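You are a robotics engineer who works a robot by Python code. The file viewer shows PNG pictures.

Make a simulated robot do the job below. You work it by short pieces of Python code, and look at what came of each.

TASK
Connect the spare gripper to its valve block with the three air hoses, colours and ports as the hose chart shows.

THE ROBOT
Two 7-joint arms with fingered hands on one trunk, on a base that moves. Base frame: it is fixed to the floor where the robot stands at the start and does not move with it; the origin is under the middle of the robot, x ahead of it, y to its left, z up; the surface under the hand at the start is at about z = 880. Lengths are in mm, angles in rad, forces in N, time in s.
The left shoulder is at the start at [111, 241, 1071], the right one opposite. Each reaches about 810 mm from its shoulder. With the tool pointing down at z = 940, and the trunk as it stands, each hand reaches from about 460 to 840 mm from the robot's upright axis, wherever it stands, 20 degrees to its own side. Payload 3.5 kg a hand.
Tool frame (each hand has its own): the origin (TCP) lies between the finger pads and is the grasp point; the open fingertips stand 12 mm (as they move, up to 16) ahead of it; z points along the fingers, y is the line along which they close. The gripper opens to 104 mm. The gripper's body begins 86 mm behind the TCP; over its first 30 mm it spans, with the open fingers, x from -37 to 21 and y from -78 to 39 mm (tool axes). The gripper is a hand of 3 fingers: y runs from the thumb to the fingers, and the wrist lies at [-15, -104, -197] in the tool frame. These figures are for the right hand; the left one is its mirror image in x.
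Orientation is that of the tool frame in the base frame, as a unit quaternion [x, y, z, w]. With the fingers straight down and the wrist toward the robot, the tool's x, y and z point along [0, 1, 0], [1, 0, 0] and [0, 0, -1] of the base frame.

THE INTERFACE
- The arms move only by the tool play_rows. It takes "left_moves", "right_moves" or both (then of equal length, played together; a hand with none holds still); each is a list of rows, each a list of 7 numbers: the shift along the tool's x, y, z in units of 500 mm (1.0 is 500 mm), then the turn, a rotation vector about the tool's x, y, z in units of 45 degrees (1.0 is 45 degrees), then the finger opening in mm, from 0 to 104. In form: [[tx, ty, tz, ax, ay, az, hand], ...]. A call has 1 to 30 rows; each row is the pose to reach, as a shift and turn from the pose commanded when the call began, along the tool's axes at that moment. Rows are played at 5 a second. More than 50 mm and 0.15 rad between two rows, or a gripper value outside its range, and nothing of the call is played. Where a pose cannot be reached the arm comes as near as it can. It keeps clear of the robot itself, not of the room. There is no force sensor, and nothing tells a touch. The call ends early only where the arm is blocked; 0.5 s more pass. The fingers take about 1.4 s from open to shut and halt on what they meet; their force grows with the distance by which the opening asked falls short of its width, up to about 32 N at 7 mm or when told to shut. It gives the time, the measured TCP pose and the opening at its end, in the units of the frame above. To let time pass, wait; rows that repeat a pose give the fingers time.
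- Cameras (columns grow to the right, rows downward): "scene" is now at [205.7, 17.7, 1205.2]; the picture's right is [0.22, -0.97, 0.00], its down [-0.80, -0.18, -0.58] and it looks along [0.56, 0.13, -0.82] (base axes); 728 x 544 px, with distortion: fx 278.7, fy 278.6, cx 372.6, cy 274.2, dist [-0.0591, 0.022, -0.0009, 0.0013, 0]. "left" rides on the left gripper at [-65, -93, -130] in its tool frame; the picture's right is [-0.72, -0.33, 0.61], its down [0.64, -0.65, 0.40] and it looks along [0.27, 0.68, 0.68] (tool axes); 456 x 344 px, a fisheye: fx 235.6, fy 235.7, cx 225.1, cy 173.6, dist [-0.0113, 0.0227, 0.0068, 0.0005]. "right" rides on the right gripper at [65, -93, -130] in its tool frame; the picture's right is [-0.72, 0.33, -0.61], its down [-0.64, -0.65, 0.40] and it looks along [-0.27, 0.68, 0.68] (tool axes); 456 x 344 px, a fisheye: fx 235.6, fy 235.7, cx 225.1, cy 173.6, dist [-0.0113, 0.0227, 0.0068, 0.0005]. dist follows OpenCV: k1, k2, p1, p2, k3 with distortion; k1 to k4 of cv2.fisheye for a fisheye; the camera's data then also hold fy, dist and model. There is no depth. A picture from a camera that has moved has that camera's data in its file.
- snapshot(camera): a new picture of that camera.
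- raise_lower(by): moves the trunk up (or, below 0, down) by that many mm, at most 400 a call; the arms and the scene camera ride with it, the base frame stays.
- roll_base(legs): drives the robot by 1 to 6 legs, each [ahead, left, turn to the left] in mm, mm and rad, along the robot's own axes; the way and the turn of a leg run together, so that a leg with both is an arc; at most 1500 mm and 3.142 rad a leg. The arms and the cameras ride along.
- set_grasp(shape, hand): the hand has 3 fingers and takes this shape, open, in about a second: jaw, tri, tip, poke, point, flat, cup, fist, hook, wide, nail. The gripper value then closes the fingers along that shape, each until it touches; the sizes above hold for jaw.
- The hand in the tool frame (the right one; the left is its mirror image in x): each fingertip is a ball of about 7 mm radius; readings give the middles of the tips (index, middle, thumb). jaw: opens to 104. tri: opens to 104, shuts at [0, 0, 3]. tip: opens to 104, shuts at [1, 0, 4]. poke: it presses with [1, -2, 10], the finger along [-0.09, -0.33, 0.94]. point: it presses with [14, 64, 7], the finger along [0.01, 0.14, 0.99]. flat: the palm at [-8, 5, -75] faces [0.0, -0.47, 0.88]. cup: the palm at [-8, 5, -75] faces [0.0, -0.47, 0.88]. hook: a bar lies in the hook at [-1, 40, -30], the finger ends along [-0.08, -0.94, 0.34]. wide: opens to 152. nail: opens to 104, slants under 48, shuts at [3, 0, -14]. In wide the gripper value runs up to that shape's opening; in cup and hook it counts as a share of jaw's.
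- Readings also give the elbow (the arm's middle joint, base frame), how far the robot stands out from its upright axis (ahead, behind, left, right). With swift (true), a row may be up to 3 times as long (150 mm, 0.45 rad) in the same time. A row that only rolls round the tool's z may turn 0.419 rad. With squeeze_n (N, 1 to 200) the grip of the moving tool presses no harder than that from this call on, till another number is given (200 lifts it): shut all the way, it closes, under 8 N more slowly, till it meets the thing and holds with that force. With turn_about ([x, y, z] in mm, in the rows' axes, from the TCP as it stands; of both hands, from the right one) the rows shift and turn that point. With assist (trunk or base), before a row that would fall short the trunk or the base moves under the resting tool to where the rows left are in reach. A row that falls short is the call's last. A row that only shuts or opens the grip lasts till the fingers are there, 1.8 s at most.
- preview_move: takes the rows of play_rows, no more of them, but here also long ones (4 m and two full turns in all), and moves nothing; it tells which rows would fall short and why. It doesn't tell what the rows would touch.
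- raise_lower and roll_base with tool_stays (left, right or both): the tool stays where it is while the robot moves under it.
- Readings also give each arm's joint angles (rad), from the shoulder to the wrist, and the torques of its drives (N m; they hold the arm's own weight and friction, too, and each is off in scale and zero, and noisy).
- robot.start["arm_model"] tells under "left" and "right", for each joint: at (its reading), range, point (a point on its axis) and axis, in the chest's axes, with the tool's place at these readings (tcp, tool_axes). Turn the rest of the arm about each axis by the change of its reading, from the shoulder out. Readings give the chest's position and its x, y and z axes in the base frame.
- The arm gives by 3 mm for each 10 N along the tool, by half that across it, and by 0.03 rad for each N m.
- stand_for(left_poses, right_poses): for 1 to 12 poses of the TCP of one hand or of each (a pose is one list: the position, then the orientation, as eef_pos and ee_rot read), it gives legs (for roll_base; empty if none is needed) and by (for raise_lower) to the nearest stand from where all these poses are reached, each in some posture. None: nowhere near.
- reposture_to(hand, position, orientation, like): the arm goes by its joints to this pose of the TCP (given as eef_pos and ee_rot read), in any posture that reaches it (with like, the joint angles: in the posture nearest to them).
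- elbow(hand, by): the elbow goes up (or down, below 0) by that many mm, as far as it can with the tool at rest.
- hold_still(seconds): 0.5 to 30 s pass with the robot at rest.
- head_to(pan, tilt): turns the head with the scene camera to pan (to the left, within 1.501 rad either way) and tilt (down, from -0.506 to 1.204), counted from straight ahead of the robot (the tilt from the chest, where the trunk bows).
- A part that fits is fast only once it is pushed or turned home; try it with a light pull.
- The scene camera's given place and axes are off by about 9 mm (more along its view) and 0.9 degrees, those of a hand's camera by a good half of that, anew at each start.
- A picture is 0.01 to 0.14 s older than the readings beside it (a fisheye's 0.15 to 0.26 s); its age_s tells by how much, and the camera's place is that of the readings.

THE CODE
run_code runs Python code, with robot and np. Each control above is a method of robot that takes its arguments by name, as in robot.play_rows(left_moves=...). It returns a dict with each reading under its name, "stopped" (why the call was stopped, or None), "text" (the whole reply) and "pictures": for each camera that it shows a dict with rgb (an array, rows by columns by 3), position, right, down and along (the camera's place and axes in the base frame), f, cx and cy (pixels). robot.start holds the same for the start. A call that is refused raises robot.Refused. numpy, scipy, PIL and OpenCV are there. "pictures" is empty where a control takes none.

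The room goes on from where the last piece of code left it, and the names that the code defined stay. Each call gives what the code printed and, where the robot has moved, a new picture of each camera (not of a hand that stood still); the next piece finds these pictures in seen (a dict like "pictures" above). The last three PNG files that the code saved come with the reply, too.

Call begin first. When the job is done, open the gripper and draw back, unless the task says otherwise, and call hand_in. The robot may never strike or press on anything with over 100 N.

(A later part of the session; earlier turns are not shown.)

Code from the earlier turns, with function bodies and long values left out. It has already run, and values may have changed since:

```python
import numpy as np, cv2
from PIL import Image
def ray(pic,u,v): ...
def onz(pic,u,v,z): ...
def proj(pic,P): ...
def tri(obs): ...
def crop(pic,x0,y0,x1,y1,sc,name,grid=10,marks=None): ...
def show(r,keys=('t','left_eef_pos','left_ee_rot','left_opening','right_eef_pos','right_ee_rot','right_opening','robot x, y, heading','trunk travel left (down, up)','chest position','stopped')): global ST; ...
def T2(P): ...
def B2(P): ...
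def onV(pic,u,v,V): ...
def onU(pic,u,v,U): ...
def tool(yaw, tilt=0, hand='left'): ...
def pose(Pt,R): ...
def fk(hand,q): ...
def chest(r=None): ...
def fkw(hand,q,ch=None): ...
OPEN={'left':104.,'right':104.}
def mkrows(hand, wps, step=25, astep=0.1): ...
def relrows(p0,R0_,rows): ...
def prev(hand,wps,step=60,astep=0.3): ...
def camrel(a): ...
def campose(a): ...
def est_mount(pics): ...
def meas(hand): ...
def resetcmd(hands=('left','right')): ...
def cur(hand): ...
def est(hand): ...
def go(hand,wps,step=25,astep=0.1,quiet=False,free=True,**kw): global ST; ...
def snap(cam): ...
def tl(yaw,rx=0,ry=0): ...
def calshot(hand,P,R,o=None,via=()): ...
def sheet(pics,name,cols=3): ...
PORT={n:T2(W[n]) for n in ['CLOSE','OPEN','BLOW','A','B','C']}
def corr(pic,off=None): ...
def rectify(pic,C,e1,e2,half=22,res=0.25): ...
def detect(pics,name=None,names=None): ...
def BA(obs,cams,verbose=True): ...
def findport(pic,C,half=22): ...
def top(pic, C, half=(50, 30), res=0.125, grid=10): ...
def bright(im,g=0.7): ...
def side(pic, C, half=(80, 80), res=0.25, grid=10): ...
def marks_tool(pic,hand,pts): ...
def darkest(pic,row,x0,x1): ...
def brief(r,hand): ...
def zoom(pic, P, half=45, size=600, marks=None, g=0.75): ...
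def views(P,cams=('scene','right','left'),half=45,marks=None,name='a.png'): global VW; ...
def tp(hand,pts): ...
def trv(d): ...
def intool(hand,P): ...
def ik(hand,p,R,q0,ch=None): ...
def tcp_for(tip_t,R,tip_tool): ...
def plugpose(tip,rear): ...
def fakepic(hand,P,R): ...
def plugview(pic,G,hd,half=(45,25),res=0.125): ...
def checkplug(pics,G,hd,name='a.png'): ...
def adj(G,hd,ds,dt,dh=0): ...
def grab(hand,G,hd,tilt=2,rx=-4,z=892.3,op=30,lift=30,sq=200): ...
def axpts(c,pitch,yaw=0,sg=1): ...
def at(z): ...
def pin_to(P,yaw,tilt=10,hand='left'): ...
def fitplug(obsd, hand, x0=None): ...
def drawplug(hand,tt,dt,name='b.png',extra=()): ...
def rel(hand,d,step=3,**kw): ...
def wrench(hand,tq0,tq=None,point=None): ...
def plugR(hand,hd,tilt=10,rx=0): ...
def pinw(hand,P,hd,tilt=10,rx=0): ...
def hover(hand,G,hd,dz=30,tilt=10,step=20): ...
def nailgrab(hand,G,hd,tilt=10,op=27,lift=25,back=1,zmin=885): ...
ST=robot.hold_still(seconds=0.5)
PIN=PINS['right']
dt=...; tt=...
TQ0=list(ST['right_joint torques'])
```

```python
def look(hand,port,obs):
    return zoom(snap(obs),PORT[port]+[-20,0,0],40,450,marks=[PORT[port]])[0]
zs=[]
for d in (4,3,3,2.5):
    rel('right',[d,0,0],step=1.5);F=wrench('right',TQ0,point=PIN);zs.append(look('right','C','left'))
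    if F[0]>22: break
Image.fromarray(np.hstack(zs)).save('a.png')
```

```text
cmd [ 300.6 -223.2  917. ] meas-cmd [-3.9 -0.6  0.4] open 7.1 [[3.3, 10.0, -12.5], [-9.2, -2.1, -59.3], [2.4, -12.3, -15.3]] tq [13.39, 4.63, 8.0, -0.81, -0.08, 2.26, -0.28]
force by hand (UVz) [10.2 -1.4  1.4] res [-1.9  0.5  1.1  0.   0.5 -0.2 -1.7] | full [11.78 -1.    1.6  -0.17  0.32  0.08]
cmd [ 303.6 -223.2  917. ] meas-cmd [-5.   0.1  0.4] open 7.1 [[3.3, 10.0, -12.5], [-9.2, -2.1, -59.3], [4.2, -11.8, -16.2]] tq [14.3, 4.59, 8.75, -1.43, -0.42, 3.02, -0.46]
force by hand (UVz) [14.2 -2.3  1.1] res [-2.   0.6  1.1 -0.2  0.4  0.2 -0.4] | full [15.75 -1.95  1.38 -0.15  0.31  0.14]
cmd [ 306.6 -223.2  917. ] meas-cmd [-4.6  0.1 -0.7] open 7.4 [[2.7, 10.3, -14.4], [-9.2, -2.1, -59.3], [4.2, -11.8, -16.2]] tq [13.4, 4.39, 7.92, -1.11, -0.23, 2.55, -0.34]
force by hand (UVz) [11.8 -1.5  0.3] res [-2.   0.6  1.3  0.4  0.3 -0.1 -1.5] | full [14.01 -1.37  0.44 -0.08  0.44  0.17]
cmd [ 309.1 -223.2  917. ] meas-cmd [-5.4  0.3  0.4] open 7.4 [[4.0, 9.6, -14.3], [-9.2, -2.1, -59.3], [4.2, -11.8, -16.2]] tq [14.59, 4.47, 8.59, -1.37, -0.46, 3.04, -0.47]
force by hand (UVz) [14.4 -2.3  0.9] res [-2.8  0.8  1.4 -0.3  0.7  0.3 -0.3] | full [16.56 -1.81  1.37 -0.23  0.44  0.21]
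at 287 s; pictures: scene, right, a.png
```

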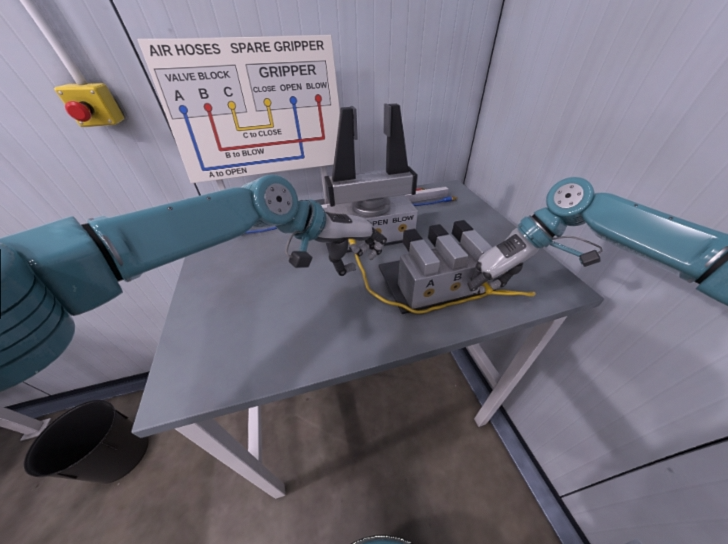

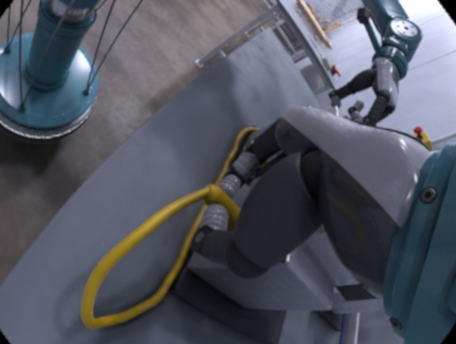

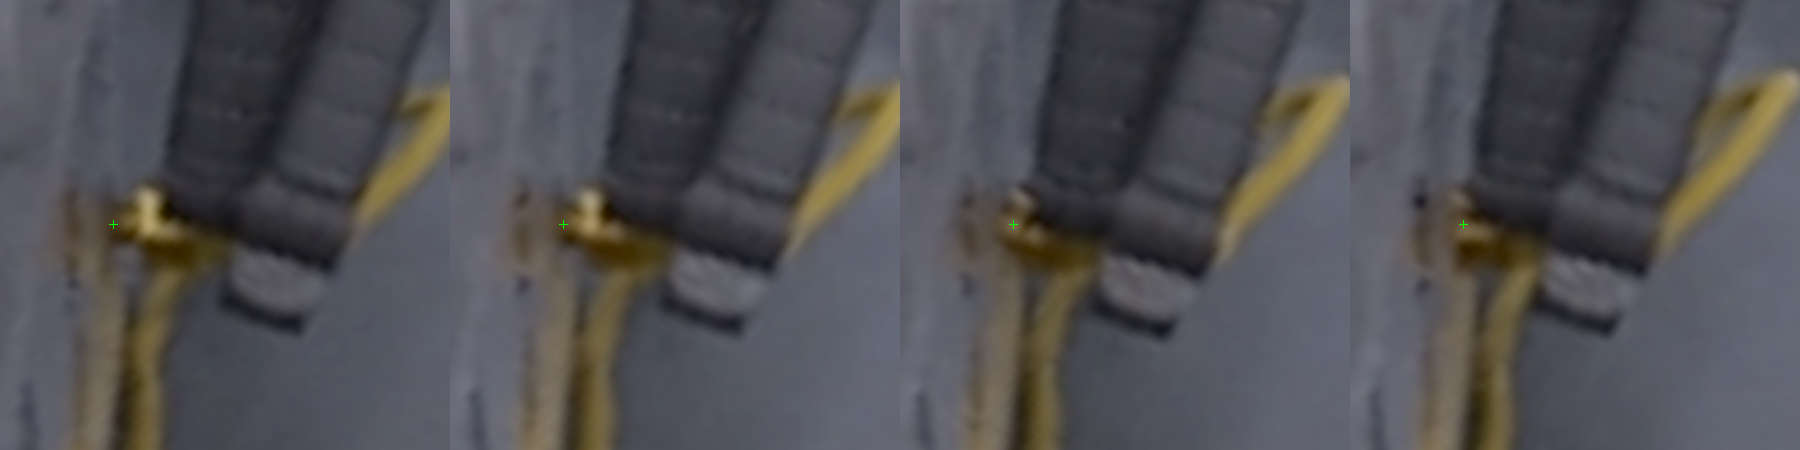

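```python
zs=[]
rel('right',[2,0,0],step=1);wrench('right',TQ0,point=PIN);zs.append(look('right','C','left'))
rel('right',[-9,0,0],step=2);wrench('right',TQ0,point=PIN)
rel('right',[-5.5,0,0],step=2);wrench('right',TQ0,point=PIN);zs.append(look('right','C','left'))
def letgo(hand):
    rel(hand,[5,0,0],step=2.5)
    go(hand,[(None,None,14),(None,None,28),(None,None,28)],free=False,quiet=True)
    rel(hand,[-6,0,8],step=5);rel(hand,[-15,0,50],step=12)
letgo('right');zs.append(look('right','C','left'))
Image.fromarray(np.hstack(zs)).save('a.png')
```

```text
cmd [ 311.1 -223.2  917. ] meas-cmd [-6.2 -0.4 -0.3] open 7.8 [[4.0, 9.6, -14.3], [-9.2, -2.1, -59.3], [4.2, -11.8, -16.2]] tq [15.37, 4.25, 9.58, -1.31, -0.5, 4.28, -0.62]
force by hand (UVz) [20.  -1.4  0.5] res [-1.5 -1.4  1.6 -1.5  0.2 -0.6 -0.3] | full [16.38 -0.33  0.87 -0.25 -0.68 -0.42]
cmd [ 302.1 -223.2  917. ] meas-cmd [ 0.4 -0.  -0.1] open 6.9 [[4.1, 10.2, -12.8], [-9.2, -2.1, -59.3], [4.2, -12.3, -15.8]] tq [10.76, 5.51, 6.54, 1.06, 0.67, 0.8, -0.07]
force by hand (UVz) [2.5 0.6 1.7] res [ 0.  -2.   0.8 -1.7  0.1 -0.9 -0.6] | full [-2.93  1.65  1.89 -0.21 -1.04 -0.64]
cmd [ 296.6 -223.2  917. ] meas-cmd [ 4.1 -0.2  0.9] open 6.2 [[4.1, 10.2, -12.8], [-9.2, -2.1, -59.3], [2.4, -12.3, -15.5]] tq [8.4, 5.61, 4.57, 1.94, 1.32, -1.52, 0.24]
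force by hand (UVz) [-8.6  1.2  2.4] res [-0.4  0.1  0.3  0.2 -0.   0.  -0.1] | full [-7.99  1.1   2.38  0.02  0.11  0.06]
cmd [ 301.6 -223.2  917. ] meas-cmd [ 0.5 -0.9  0.7] open 6.7 [[3.1, 11.5, -12.6], [-9.3, -2.5, -60.6], [3.5, -12.8, -15.8]] tq [9.89, 6.08, 5.72, 0.73, 0.36, 0.52, -0.06]
cmd [ 295.6 -223.2  925. ] meas-cmd [-0.5 -0.   0.2] open 29.1 [[1.7, 21.7, -14.4], [-8.3, -4.0, -46.8], [2.0, -22.3, -14.8]] tq [8.95, 5.51, 5.38, 1.05, 0.63, 0.21, -0.01]
cmd [ 280.6 -223.2  975. ] meas-cmd [ 1.6 -0.4  1.4] open 29.1 [[1.7, 21.7, -14.4], [-8.3, -4.0, -46.8], [2.0, -22.3, -14.8]] tq [9.21, 5.06, 5.63, 0.9, 0.61, 0.16, 0.02]
at 295 s; pictures: scene, right, a.png
```

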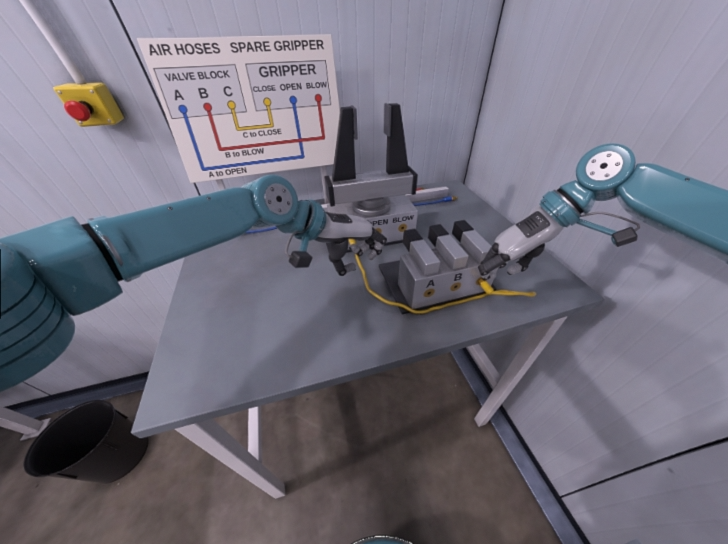

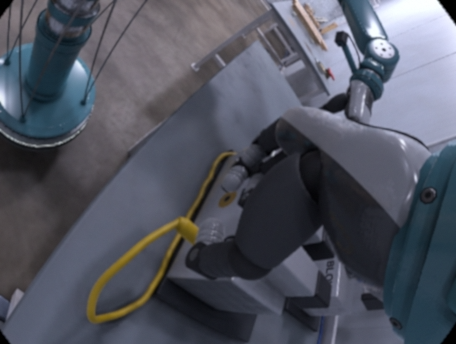

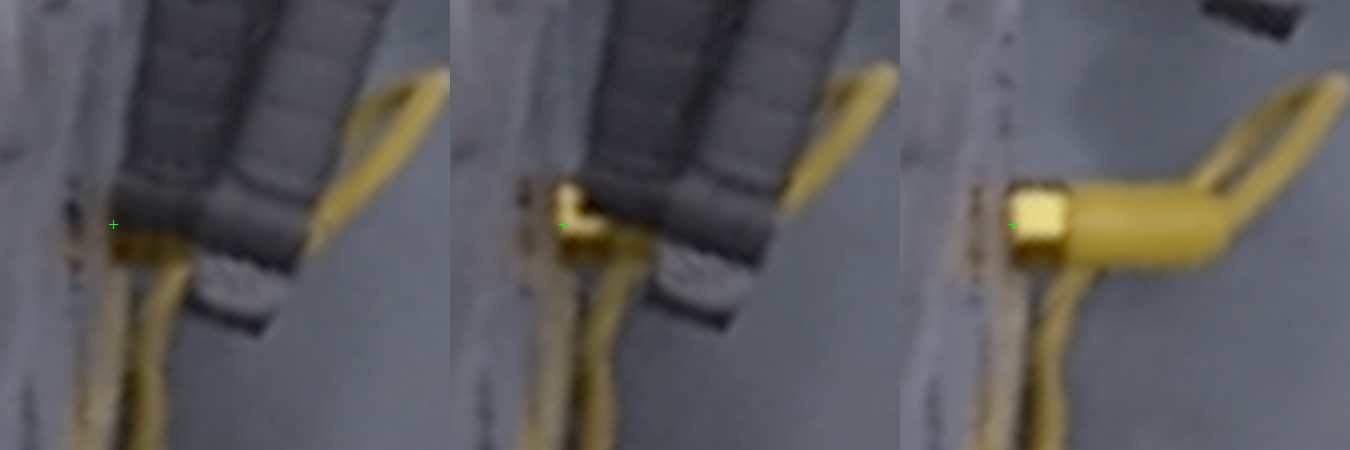

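```python
go('right',[([300,-230,1070],tl(70)),([370,-240,1100],tl(25))])
go('left',[([390,100,1060],tl(-60)),([400,280,1080],tl(-10))])
r=robot.roll_base(legs=[[170,0,0]]);show(r);resetcmd();brief(r,'left');brief(r,'right')
go('left',[([660,350,980],tl(0))])
ST=robot.head_to(pan=0.1,tilt=0.6)
a=snap('left');s=snap('scene')
ims=[bright(top(p_,[760,300,z],(110,60),0.25)) for z in (888.5,912) for p_ in (a,s)]
Image.fromarray(np.vstack([np.hstack(ims[:2]),np.hstack(ims[2:])])).save('a.png')
```

```text
right t 297.6 UVz [ 369.  -241.4 1101.8] yaw 25.0 zdir [ 0.01 -0.   -1.  ] open 29.1 elbow [  34. -358. 1181.] q [ 1.6   1.14 -1.02  1.52  1.54 -1.37 -0.08] Rext -425 stop None
   cmd [ 369.9 -240.2 1100.2] meas [ 369.1 -241.3 1101.4]
left t 300.9 UVz [ 401.   280.2 1081.7] yaw -9.8 zdir [ 0. -0. -1.] open 30.0 elbow [ 110.  512. 1340.] q [ 2.36  0.51 -2.18  1.66  1.56 -0.87  1.  ] Rext -425 stop None
   cmd [ 400.2  279.8 1080.6] meas [ 400.6  279.3 1081.7]
t: 302.7 | left_eef_pos: [516.2, 377.1, 1080.9] | left_ee_rot: [0.706, 0.709, 0.0, 0.0] | left_opening: 30.0 | right_eef_pos: [577.2, -141.0, 1099.8] | right_ee_rot: [0.46, 0.888, 0.001, 0.002] | right_opening: 29.1 | robot x, y, heading: [-38.4, 138.2, 0.177] | trunk travel left (down, up): [-283.0, 471.0] | chest position: [9.9, 148.2, 1189.0] | stopped: None
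left t 302.7 UVz [ 573.8  281.7 1080.9] yaw -9.8 zdir [ 0.  0. -1.] open 30.0 elbow [ 282.  513. 1339.] q [ 2.36  0.51 -2.18  1.66  1.57 -0.87  1.  ] Rext -428 stop None
right t 302.7 UVz [ 543.9 -239.1 1099.8] yaw 25.2 zdir [ 0. -0. -1.] open 29.1 elbow [ 207. -361. 1184.] q [ 1.59  1.14 -1.02  1.53  1.54 -1.36 -0.08] Rext -428 stop None
left t 304.6 UVz [660.7 351.3 980.2] yaw -0.3 zdir [ 0. -0. -1.] open 30.0 elbow [ 323.  507. 1250.] q [ 2.02  0.49 -2.14  1.27  1.44 -0.79  0.92] Rext -428 stop None
   cmd [660.3 350.6 980. ] meas [660.6 351.1 980. ]
at 306 s; pictures: scene, right, left, a.png
```

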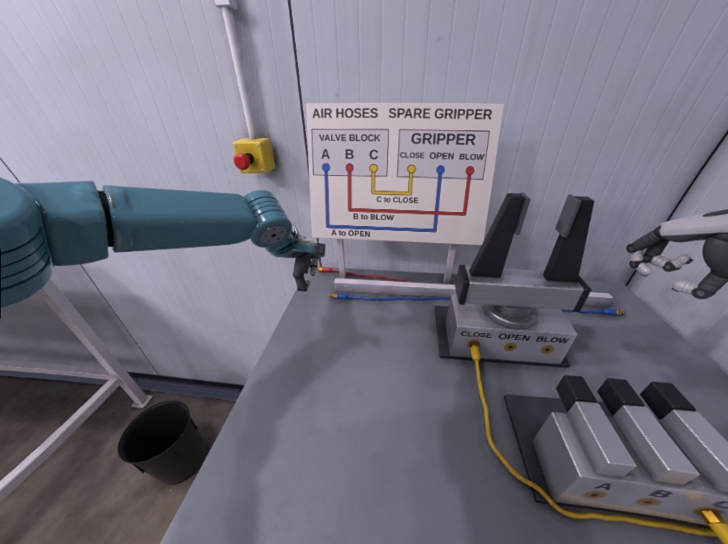

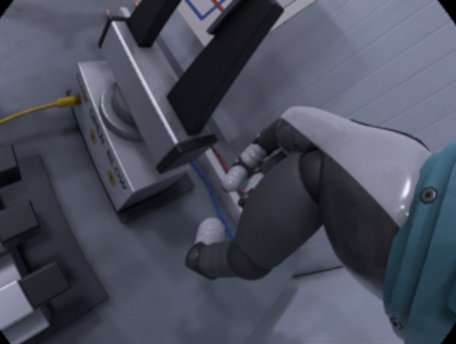

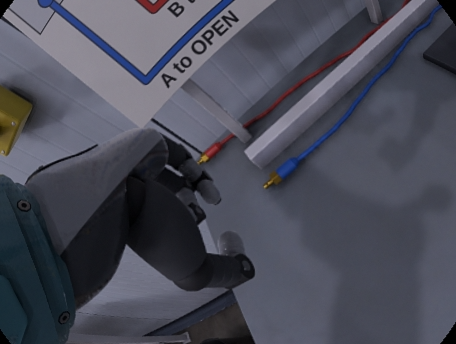

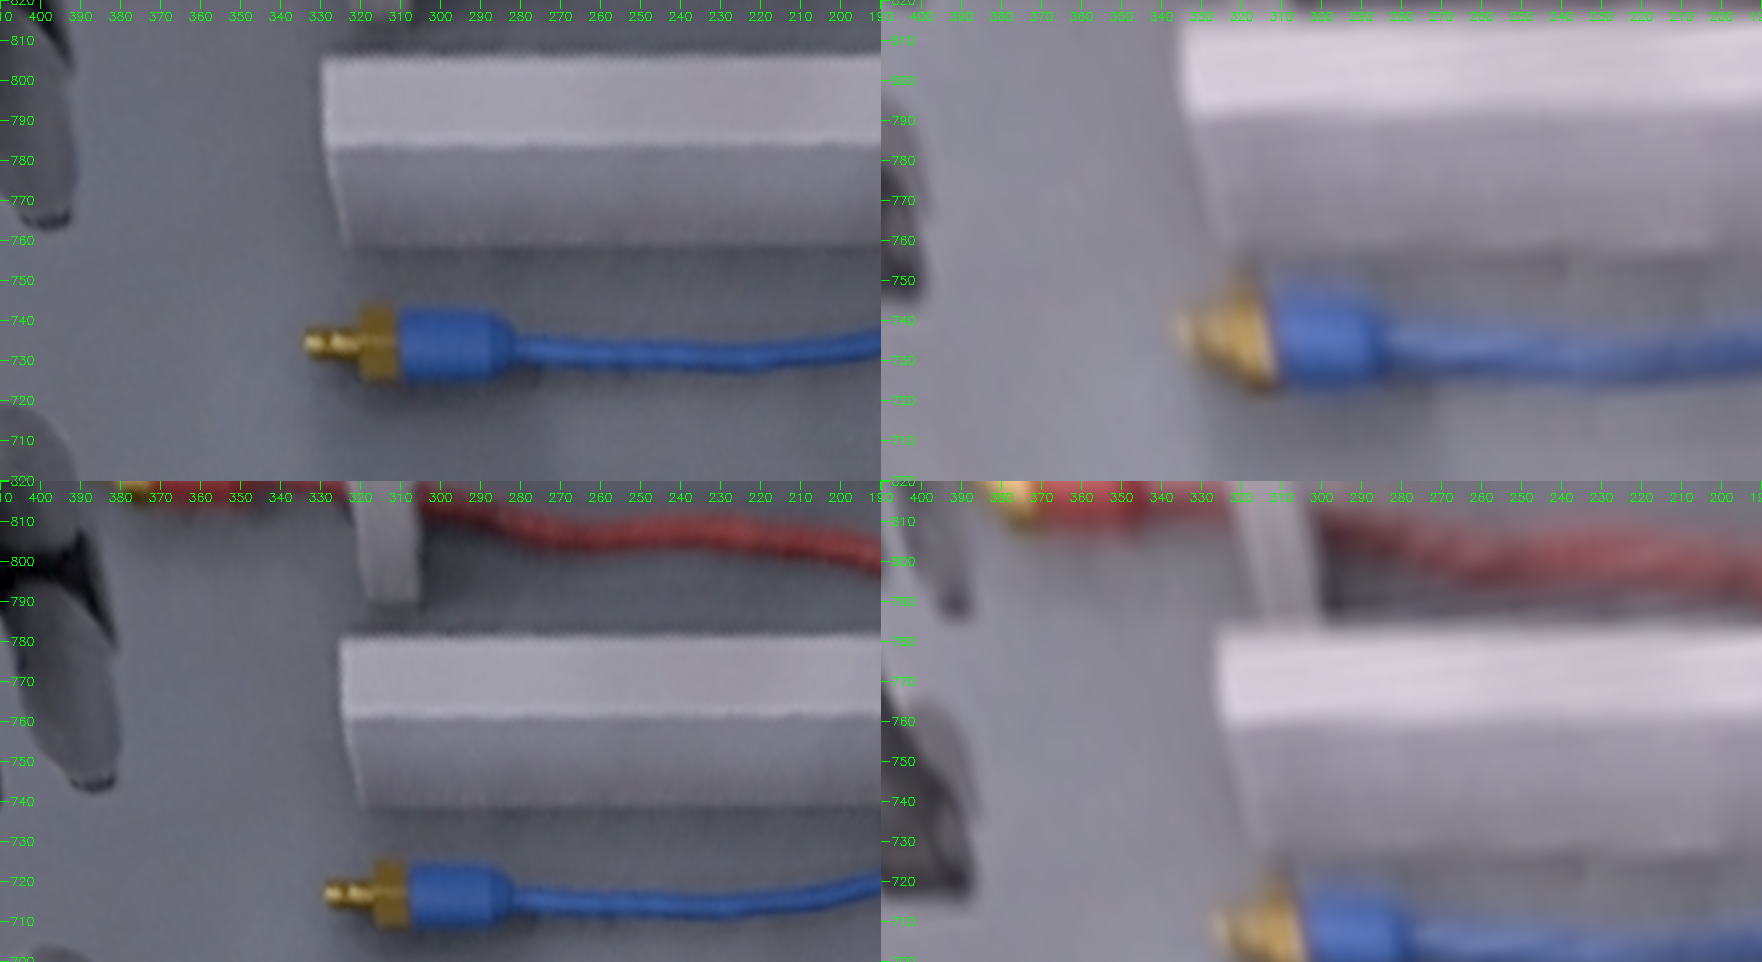

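```python
r=robot.set_grasp(shape='point',hand='left');ST=r;OPEN['left']=r['left_opening'];print(r['left_opening'],r['left_fingertips'])
FT=np.array(r['left_fingertips'][0]);RP=tl(0)
wp=[(tcp_for([735,299,945],RP,FT),RP),(tcp_for([750.3,299,928],RP,FT),RP)]
prev('left',wp+[(tcp_for([750.3,299,888.5],RP,FT),RP)])
```

```text
0.0 [[-13.6, 62.5, -0.9], [9.9, -8.1, -51.6], [-18.0, 33.7, -26.8]]
3 every row is in reach
left fingertips at the last pose, as now bent (base frame): [[689.0, 424.0, 889.0], [613.0, 435.0, 940.0], [659.0, 415.0, 915.0]]
at 307 s; pictures: scene, left
```

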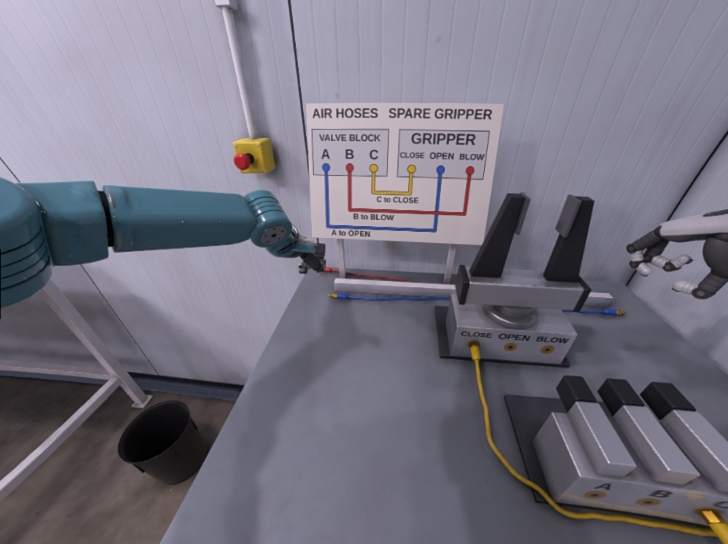

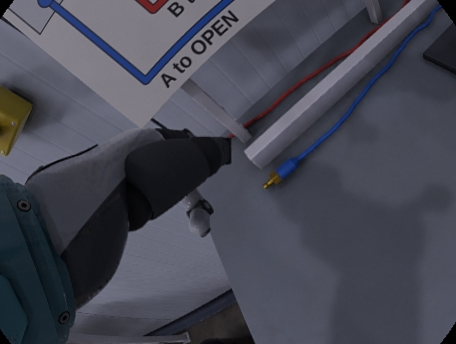

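```python
go('left',wp,step=15)
TQ0=list(ST['left_joint torques']);ok=True
for z in (915,903,895,889.5):
    go('left',[(tcp_for([750,299,z],RP,FT),RP)],step=6,free=False,quiet=True)
    pm,Rm=meas('left');print(z,T2(pm+Rm.apply(FT)).round(1),end=' ');F=wrench('left',TQ0,point=FT)
    if np.linalg.norm(F)>7: ok=False;break
views([745,299,900],cams=('scene','left'),half=60)
```

```text
left t 309.2 UVz [689.4 311.2 926.5] yaw 0.1 zdir [ 0. -0. -1.] open 0.0 elbow [ 352.  452. 1206.] q [ 1.85  0.31 -2.11  1.02  1.43 -0.74  0.91] Rext -428 stop None
   cmd [688.  311.9 927.1] meas [688.4 310.5 927. ]
915 [750.5 298.4 916.5] force by hand (UVz) [-0.2 -0.  -0.3] res [-0.4  2.3  0.4  1.7 -0.2  0.6  1. ] | full [ 6.58 -2.27 -1.24  0.45  1.24  0.16]
903 [750.1 299.  904.2] force by hand (UVz) [-1.7  0.3  1.2] res [-0.9  2.1  1.3  1.2  0.5  0.2  2.7] | full [ 3.28 -1.24  0.47  0.36  0.89  0.04]
895 [750.3 300.  894.6] force by hand (UVz) [-1.8  0.5  1.6] res [-1.   1.4  1.5  0.4  0.1  0.   0.8] | full [ 0.13 -0.3   1.19  0.19  0.31  0.07]
889.5 [749.7 299.  889.8] force by hand (UVz) [-1.9  0.5  0.9] res [-0.2  0.   0.3  0.8 -0.3 -0.2  1.5] | full [ 0.3   0.43  0.59 -0.02  0.46 -0.15]
at 313 s; pictures: scene, left, a.png
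```

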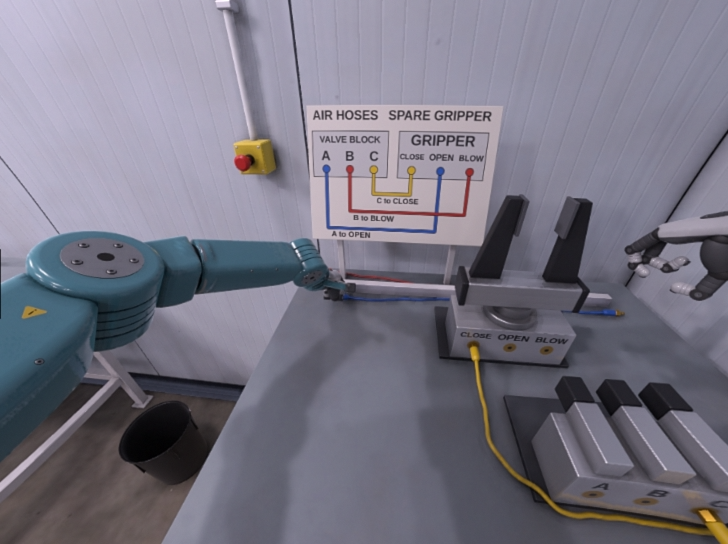

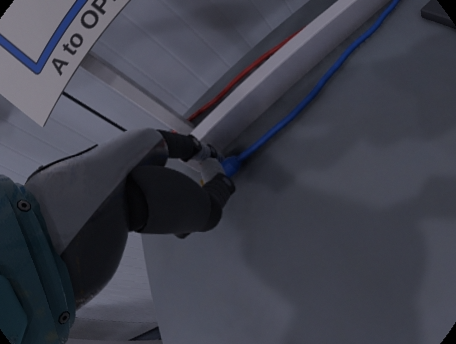

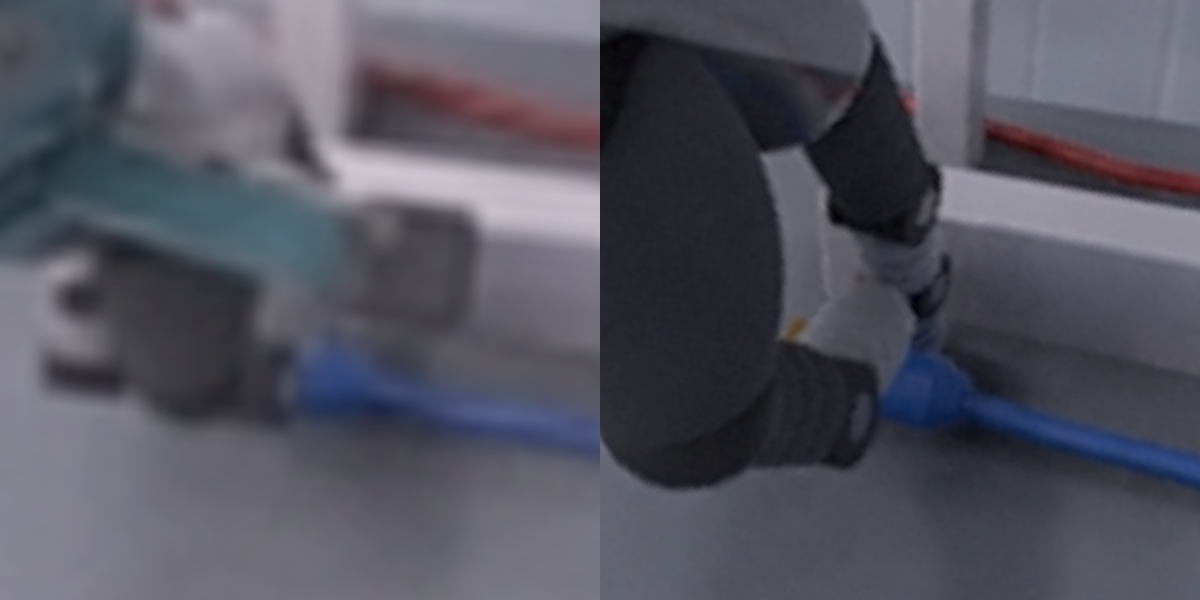

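```python
go('left',[(tcp_for([748,299,888.8],RP,FT),RP),(tcp_for([695,300,888.8],RP,FT),RP)],step=7,free=False)
go('left',[(tcp_for([699,300,892],RP,FT),RP),(tcp_for([699,305,940],RP,FT),RP),([665,335,950],RP)],step=14)
r=robot.set_grasp(shape='nail',hand='left');ST=r;OPEN['left']=r['left_opening']
go('left',[(None,None,27),(None,None,27)],quiet=True)
a=snap('left');s=snap('scene')
Image.fromarray(np.hstack([bright(top(p_,[690,300,888.5],(70,50),0.17)) for p_ in (a,s)])).save('a.png')
```

```text
left t 315.5 UVz [634.  314.9 889.2] yaw 0.3 zdir [ 0.    0.01 -1.  ] open 0.0 elbow [ 338.  493. 1208.] q [ 1.84  0.44 -2.14  1.36  1.11 -0.76  1.26] Rext -428 stop None
   cmd [632.5 313.6 887.9] meas [634.1 314.9 889.1]
left t 317.6 UVz [664.7 332.5 950.6] yaw 0.1 zdir [-0.    0.01 -1.  ] open 0.0 elbow [ 334.  493. 1227.] q [ 1.92  0.45 -2.08  1.23  1.34 -0.8   0.98] Rext -428 stop None
   cmd [664.9 334.5 949.9] meas [664.8 332.9 949.8]
at 321 s; pictures: scene, left, a.png
```

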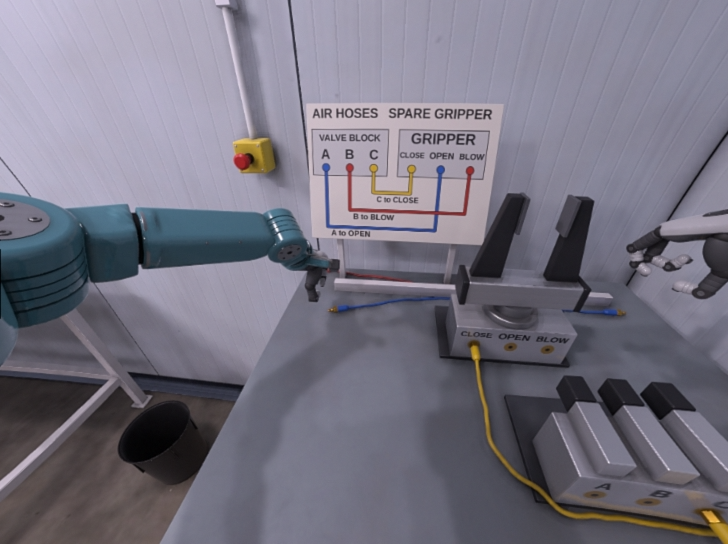

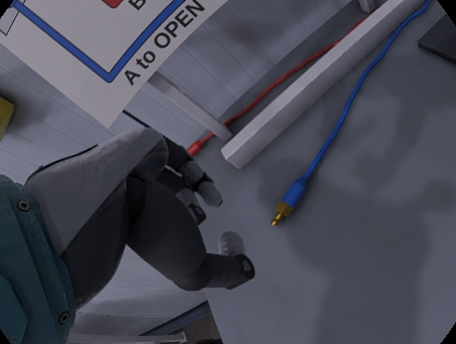

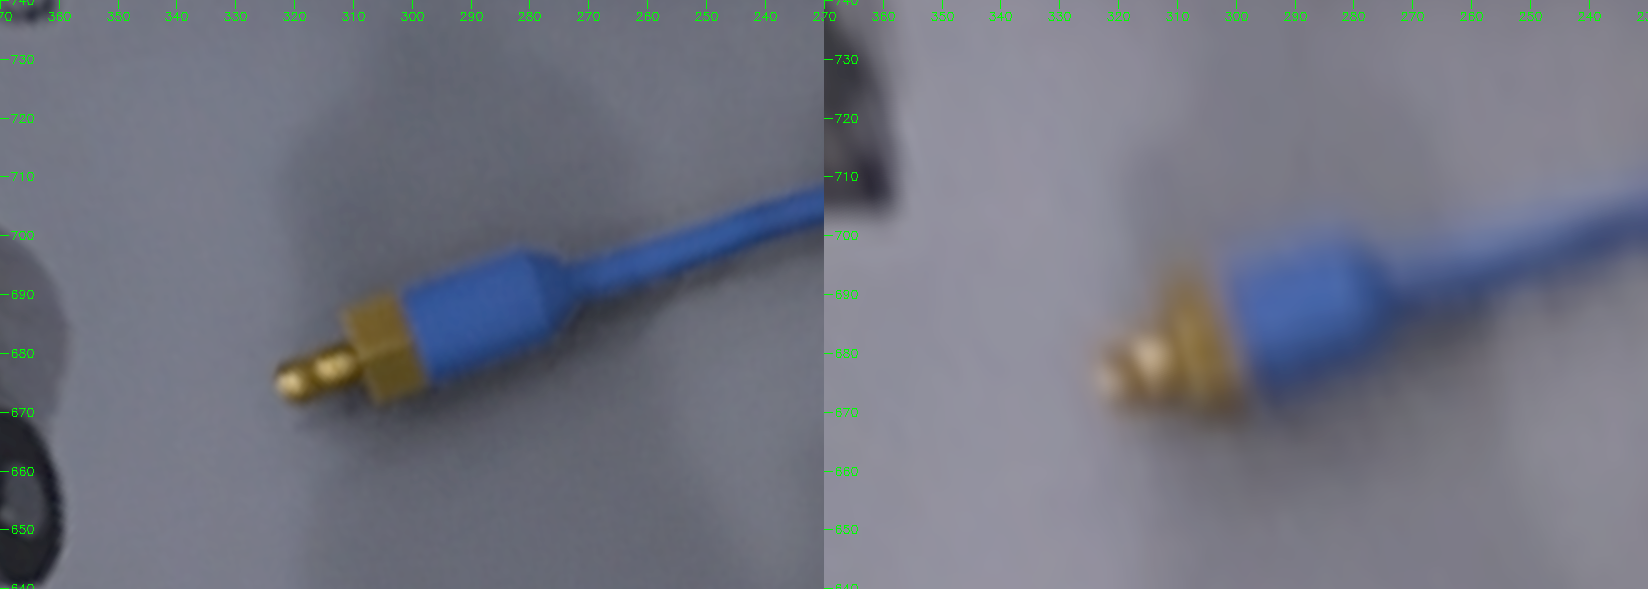

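```python
G,hd,L=plugpose([674.2,323.2],[691.5,272.5]);G[2]=888.5;print(G,hd,L)
prev('left',[pinw('left',G+[0,0,30],hd),pinw('left',G,hd)])
hover('left',G,hd)
```

```text
[686.149 288.182 888.5  ] 108.84081532467012 53.57032760773446
3 every row is in reach
left fingertips at the last pose, as now bent (base frame): [[644.0, 415.0, 889.0], [620.0, 407.0, 923.0], [607.0, 394.0, 890.0]]
left t 321.9 UVz [683.9 292.8 903.8] yaw 18.9 zdir [-0.06  0.16 -0.99] open 27.3 elbow [ 359.  375. 1180.] q [ 1.76  0.04 -2.12  0.75  1.31 -1.07  1.18] Rext -428 stop None
   cmd [685.6 292.4 904.6] meas [684.6 292.4 904.1]
at 322 s; pictures: scene, left, a.png
```

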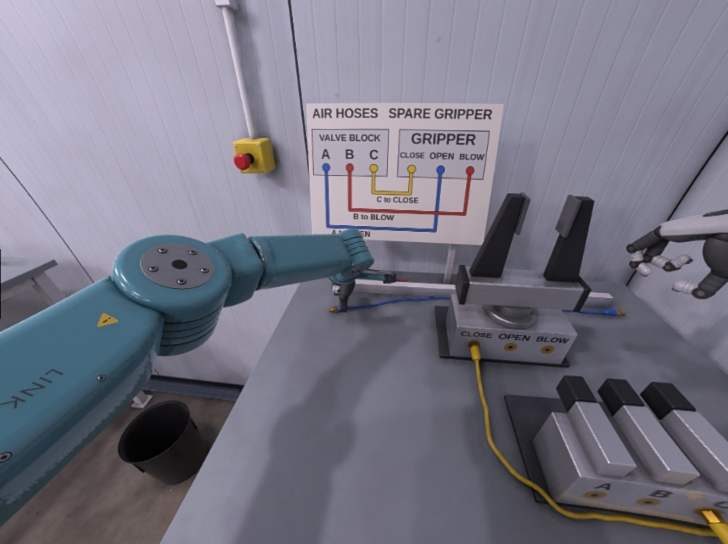

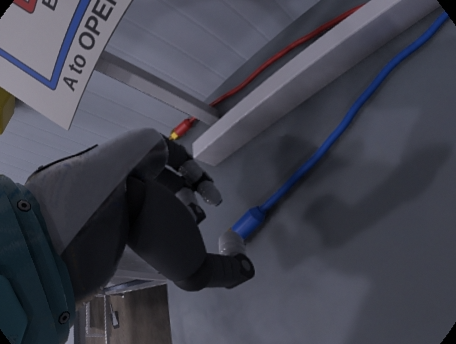

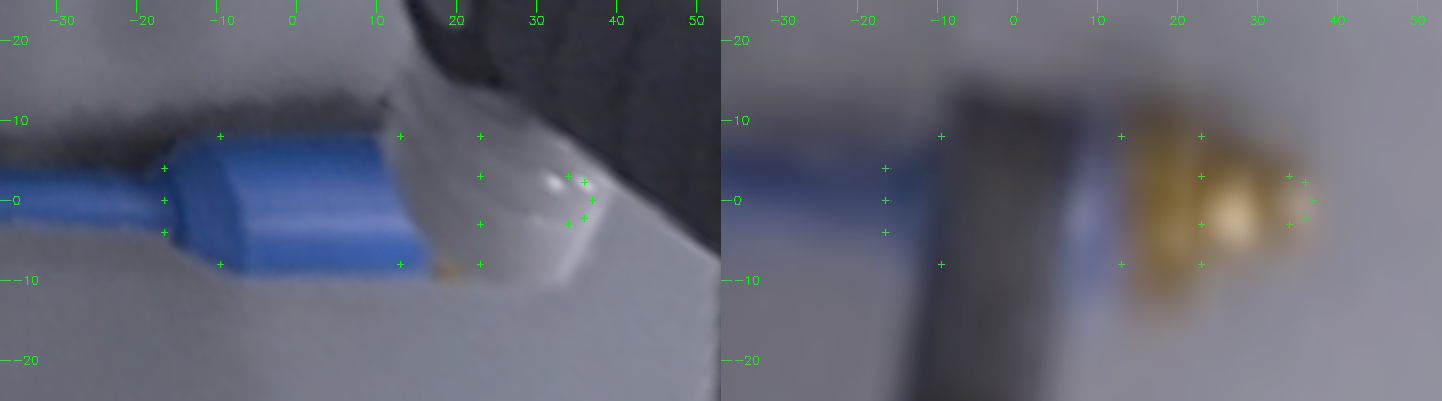

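```python
G,hd=adj(G,hd,0,-0.5,0)
nailgrab('left',G,hd)
```

```text
889.5 [687.4 287.2 889.8] force by hand (UVz) [ 0.4  0.3 -0.7] res [-0.7 -1.5  0.1 -1.5 -0.1 -0.2 -0.5] | full [-9.07  3.99  1.71 -0.8  -1.53 -0.77]
888.0 [687.5 288.2 888.1] force by hand (UVz) [-0.2  0.   0.3] res [ 0.7  0.5 -0.9  1.8 -0.4  0.   0.4] | full [ 8.51 -2.79 -1.67  0.57  1.47  0.65]
886.5 [688.1 288.3 887.6] force by hand (UVz) [ 0.1 -0.4 -2.3] res [ 0.7  0.4 -1.   1.1 -0.   0.1  0.4] | full [ 6.08 -2.37 -3.73  0.42  1.    0.45]
885.0 [688.8 288.6 887.7] force by hand (UVz) [ 0.8 -0.3 -4.7] res [ 0.5  0.1 -0.9  1.4 -0.4 -0.5  1.9] | full [ 7.73 -2.16 -6.14  0.35  1.22  0.4 ]
13.1 [[-2.6, 11.5, -15.1], [8.6, -2.4, -47.2], [-2.3, -14.4, -14.4]]
left t 330.3 UVz [686.5 294.6 900. ] yaw 18.7 zdir [-0.05  0.16 -0.99] open 8.3 elbow [ 360.  372. 1172.] q [ 1.74  0.04 -2.09  0.74  1.28 -1.07  1.18] Rext -428 stop None
   cmd [686.3 292.8 899.3] meas [686.7 294.4 899.9]
8.3 [[-3.2, 10.2, -14.2], [8.9, -1.7, -58.6], [-1.6, -13.2, -14.9]]
at 330 s; pictures: scene, left, a.png
```

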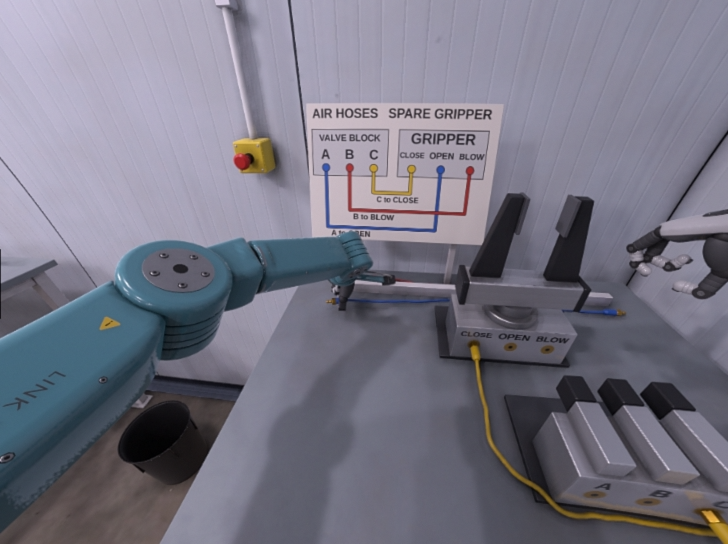

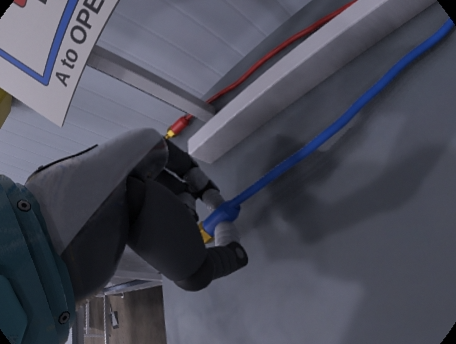

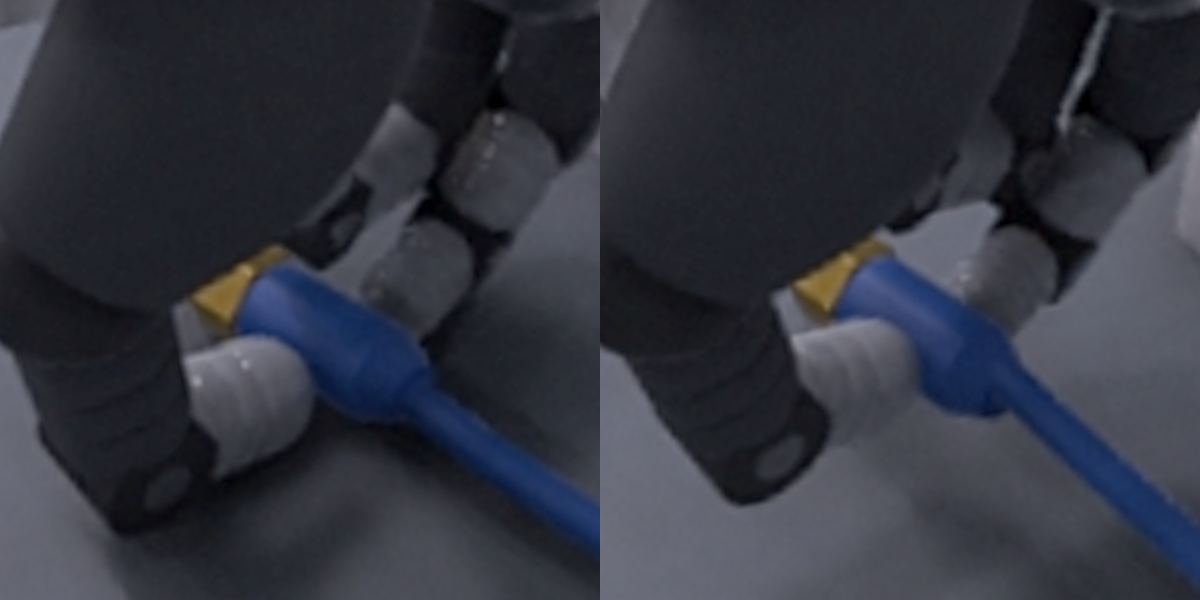

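```python
wp=[pinw('left',[660,430,940],100),pinw('left',[570,570,980],100),pinw('left',[450,570,1080],100)]
r=prev('left',wp)
if 'every row' in r['text']: go('left',wp,step=18)
ST=robot.head_to(pan=0.15,tilt=0.75)
```

```text
9 every row is in reach
left fingertips at the last pose, as now bent (base frame): [[354.0, 643.0, 1080.0], [341.0, 642.0, 1126.0], [332.0, 636.0, 1081.0]]
left t 336.3 UVz [ 449.2  574.4 1064.6] yaw 10.2 zdir [-0.03  0.17 -0.98] open 8.4 elbow [ 114.  680. 1216.] q [ 2.31  1.44 -1.96  2.1   1.16 -1.38  0.79] Rext -428 stop None
   cmd [ 450.   575.1 1065.9] meas [ 449.4  573.7 1064. ]
at 337 s; pictures: scene, left
```

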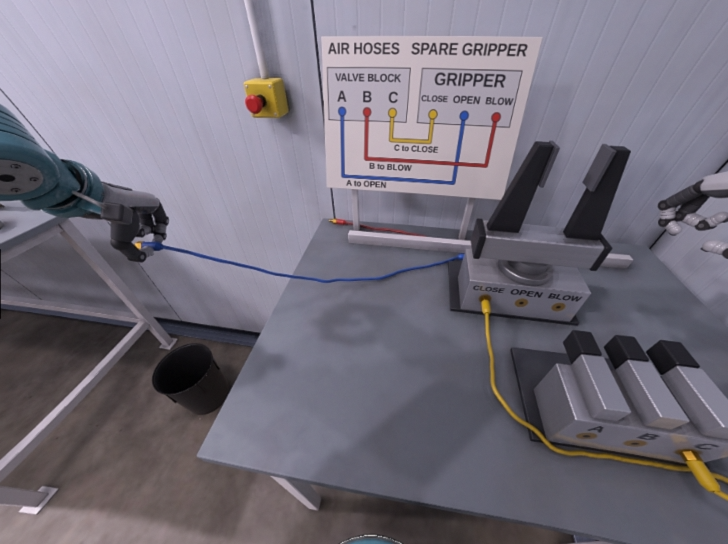

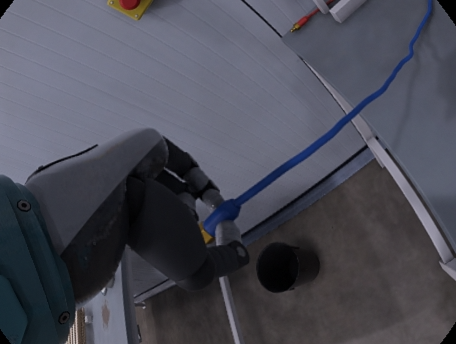

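```python
r=robot.raise_lower(by=290);show(r);resetcmd()
ST=robot.head_to(pan=0.15,tilt=0.95);s=snap('scene');Image.fromarray(s['rgb']).save('a.png')
r=robot.roll_base(legs=[[-220,0,0]]);show(r);resetcmd();brief(r,'left')
ST=robot.head_to(pan=0.05,tilt=0.8)
```

```text
t: 341.8 | left_eef_pos: [341.6, 644.7, 1356.3] | left_ee_rot: [0.57, 0.817, 0.054, -0.071] | left_opening: 8.4 | right_eef_pos: [577.1, -140.4, 1389.7] | right_ee_rot: [0.46, 0.888, 0.001, 0.002] | right_opening: 29.1 | robot x, y, heading: [-37.9, 138.3, 0.177] | trunk travel left (down, up): [-573.0, 181.0] | chest position: [-35.3, 140.6, 1481.5] | stopped: None
t: 345.1 | left_eef_pos: [126.8, 604.5, 1356.0] | left_ee_rot: [0.57, 0.817, 0.052, -0.071] | left_opening: 8.9 | right_eef_pos: [358.4, -181.9, 1391.5] | right_ee_rot: [0.462, 0.887, 0.001, 0.002] | right_opening: 29.1 | robot x, y, heading: [-254.7, 103.3, 0.175] | trunk travel left (down, up): [-575.0, 179.0] | chest position: [-254.6, 100.9, 1480.8] | stopped: None
left t 345.1 UVz [ 229.8  573.3 1356. ] yaw 10.2 zdir [-0.03  0.17 -0.98] open 8.9 elbow [-100.  669. 1470.] q [ 1.39  1.29 -1.1   1.92  1.06 -1.48  0.68] Rext -386 stop None
at 346 s; pictures: scene, right, left, a.png
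```

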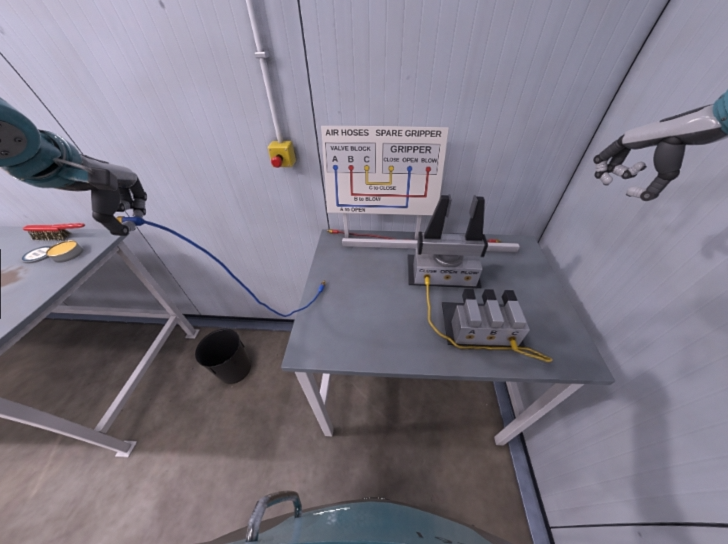

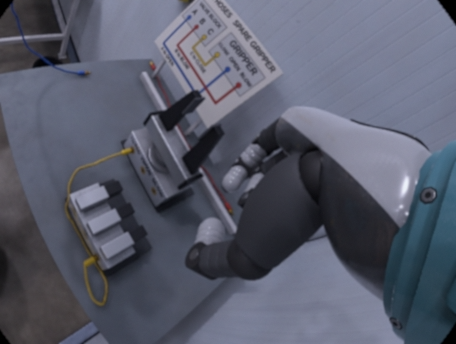

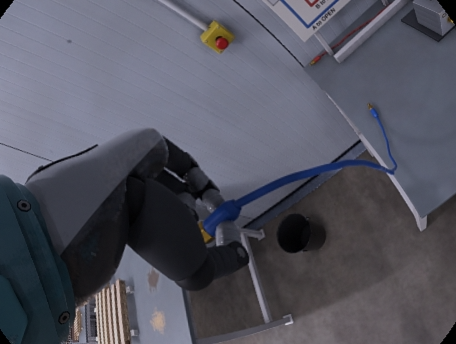

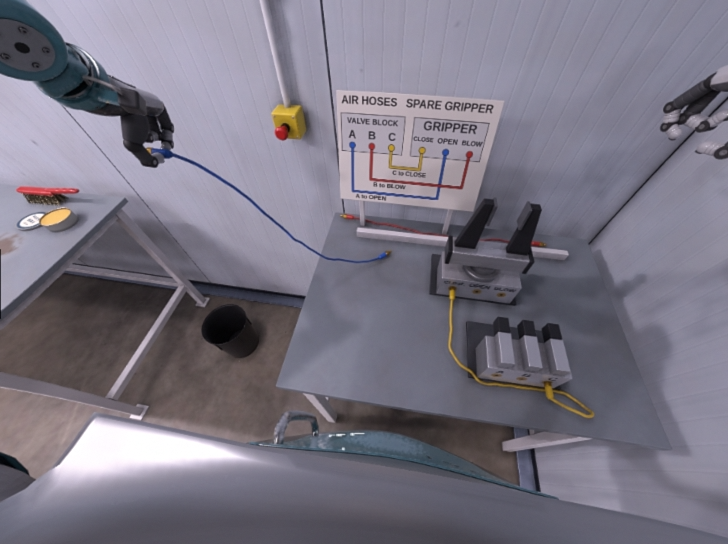

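```python
wp=[pinw('left',[270,400,1330],70),pinw('left',[280,230,1290],30)]
r=prev('left',wp)
if 'every row' in r['text']: go('left',wp,step=20)
s=snap('scene');Image.fromarray(s['rgb']).save('a.png')
go('right',[([400,-260,1390],tl(40))],quiet=True)
r=robot.raise_lower(by=-150);show(r);resetcmd();brief(r,'left');brief(r,'right')
```

```text
6 every row is in reach
left fingertips at the last pose, as now bent (base frame): [[244.0, 267.0, 1290.0], [240.0, 279.0, 1336.0], [229.0, 285.0, 1291.0]]
left t 350.9 UVz [ 284.5  230.7 1277. ] yaw -60.0 zdir [ 0.15  0.09 -0.98] open 8.5 elbow [  50.  529. 1422.] q [ 1.32  0.59 -1.23  1.66  1.24 -1.13 -0.07] Rext -386 stop None
   cmd [ 285.   231.1 1276.5] meas [ 285.   230.4 1276.8]
!! stopped/err None 13.7
t: 352.8
left_eef_pos: [240.4, 276.7, 1277.5]
left_ee_rot: [0.936, 0.341, 0.082, -0.029]
left_opening: 8.5
left_shape: nail
left_fingertips: [[-3.8, 9.7, -14.2], [8.9, -1.7, -58.6], [-3.2, -13.6, -15.0]]
left_joint angles: [1.316, 0.588, -1.232, 1.663, 1.234, -1.122, -0.072]
left_joint torques: [13.08, 1.52, 5.56, 0.82, -0.11, 0.69, 0.12]
left_elbow: [-45.7, 532.1, 1421.6]
right_eef_pos: [425.9, -184.2, 1392.1]
right_ee_rot: [0.363, 0.932, 0.0, -0.001]
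right_opening: 29.1
right_shape: nail
right
t: 355.3 | left_eef_pos: [241.5, 277.7, 1127.4] | left_ee_rot: [0.936, 0.341, 0.082, -0.029] | left_opening: 8.5 | right_eef_pos: [424.3, -184.9, 1240.3] | right_ee_rot: [0.364, 0.931, -0.001, 0.001] | right_opening: 29.1 | robot x, y, heading: [-255.1, 103.2, 0.175] | trunk travel left (down, up): [-425.0, 329.0] | chest position: [-238.7, 104.0, 1332.4] | stopped: None
left t 355.3 UVz [ 286.1  231.5 1127.4] yaw -60.0 zdir [ 0.15  0.09 -0.98] open 8.5 elbow [  54.  519. 1227.] q [ 1.15  0.53 -0.95  1.73  1.09 -1.32 -0.12] Rext -383 stop None
right t 355.3 UVz [ 385.7 -255.8 1240.3] yaw 37.3 zdir [ 0. -0. -1.] open 29.1 elbow [  69. -237. 1330.] q [ 1.52  0.52 -0.26  0.61  0.87 -1.65 -0.82] Rext -383 stop None
at 355 s; pictures: scene, right, left, a.png
```

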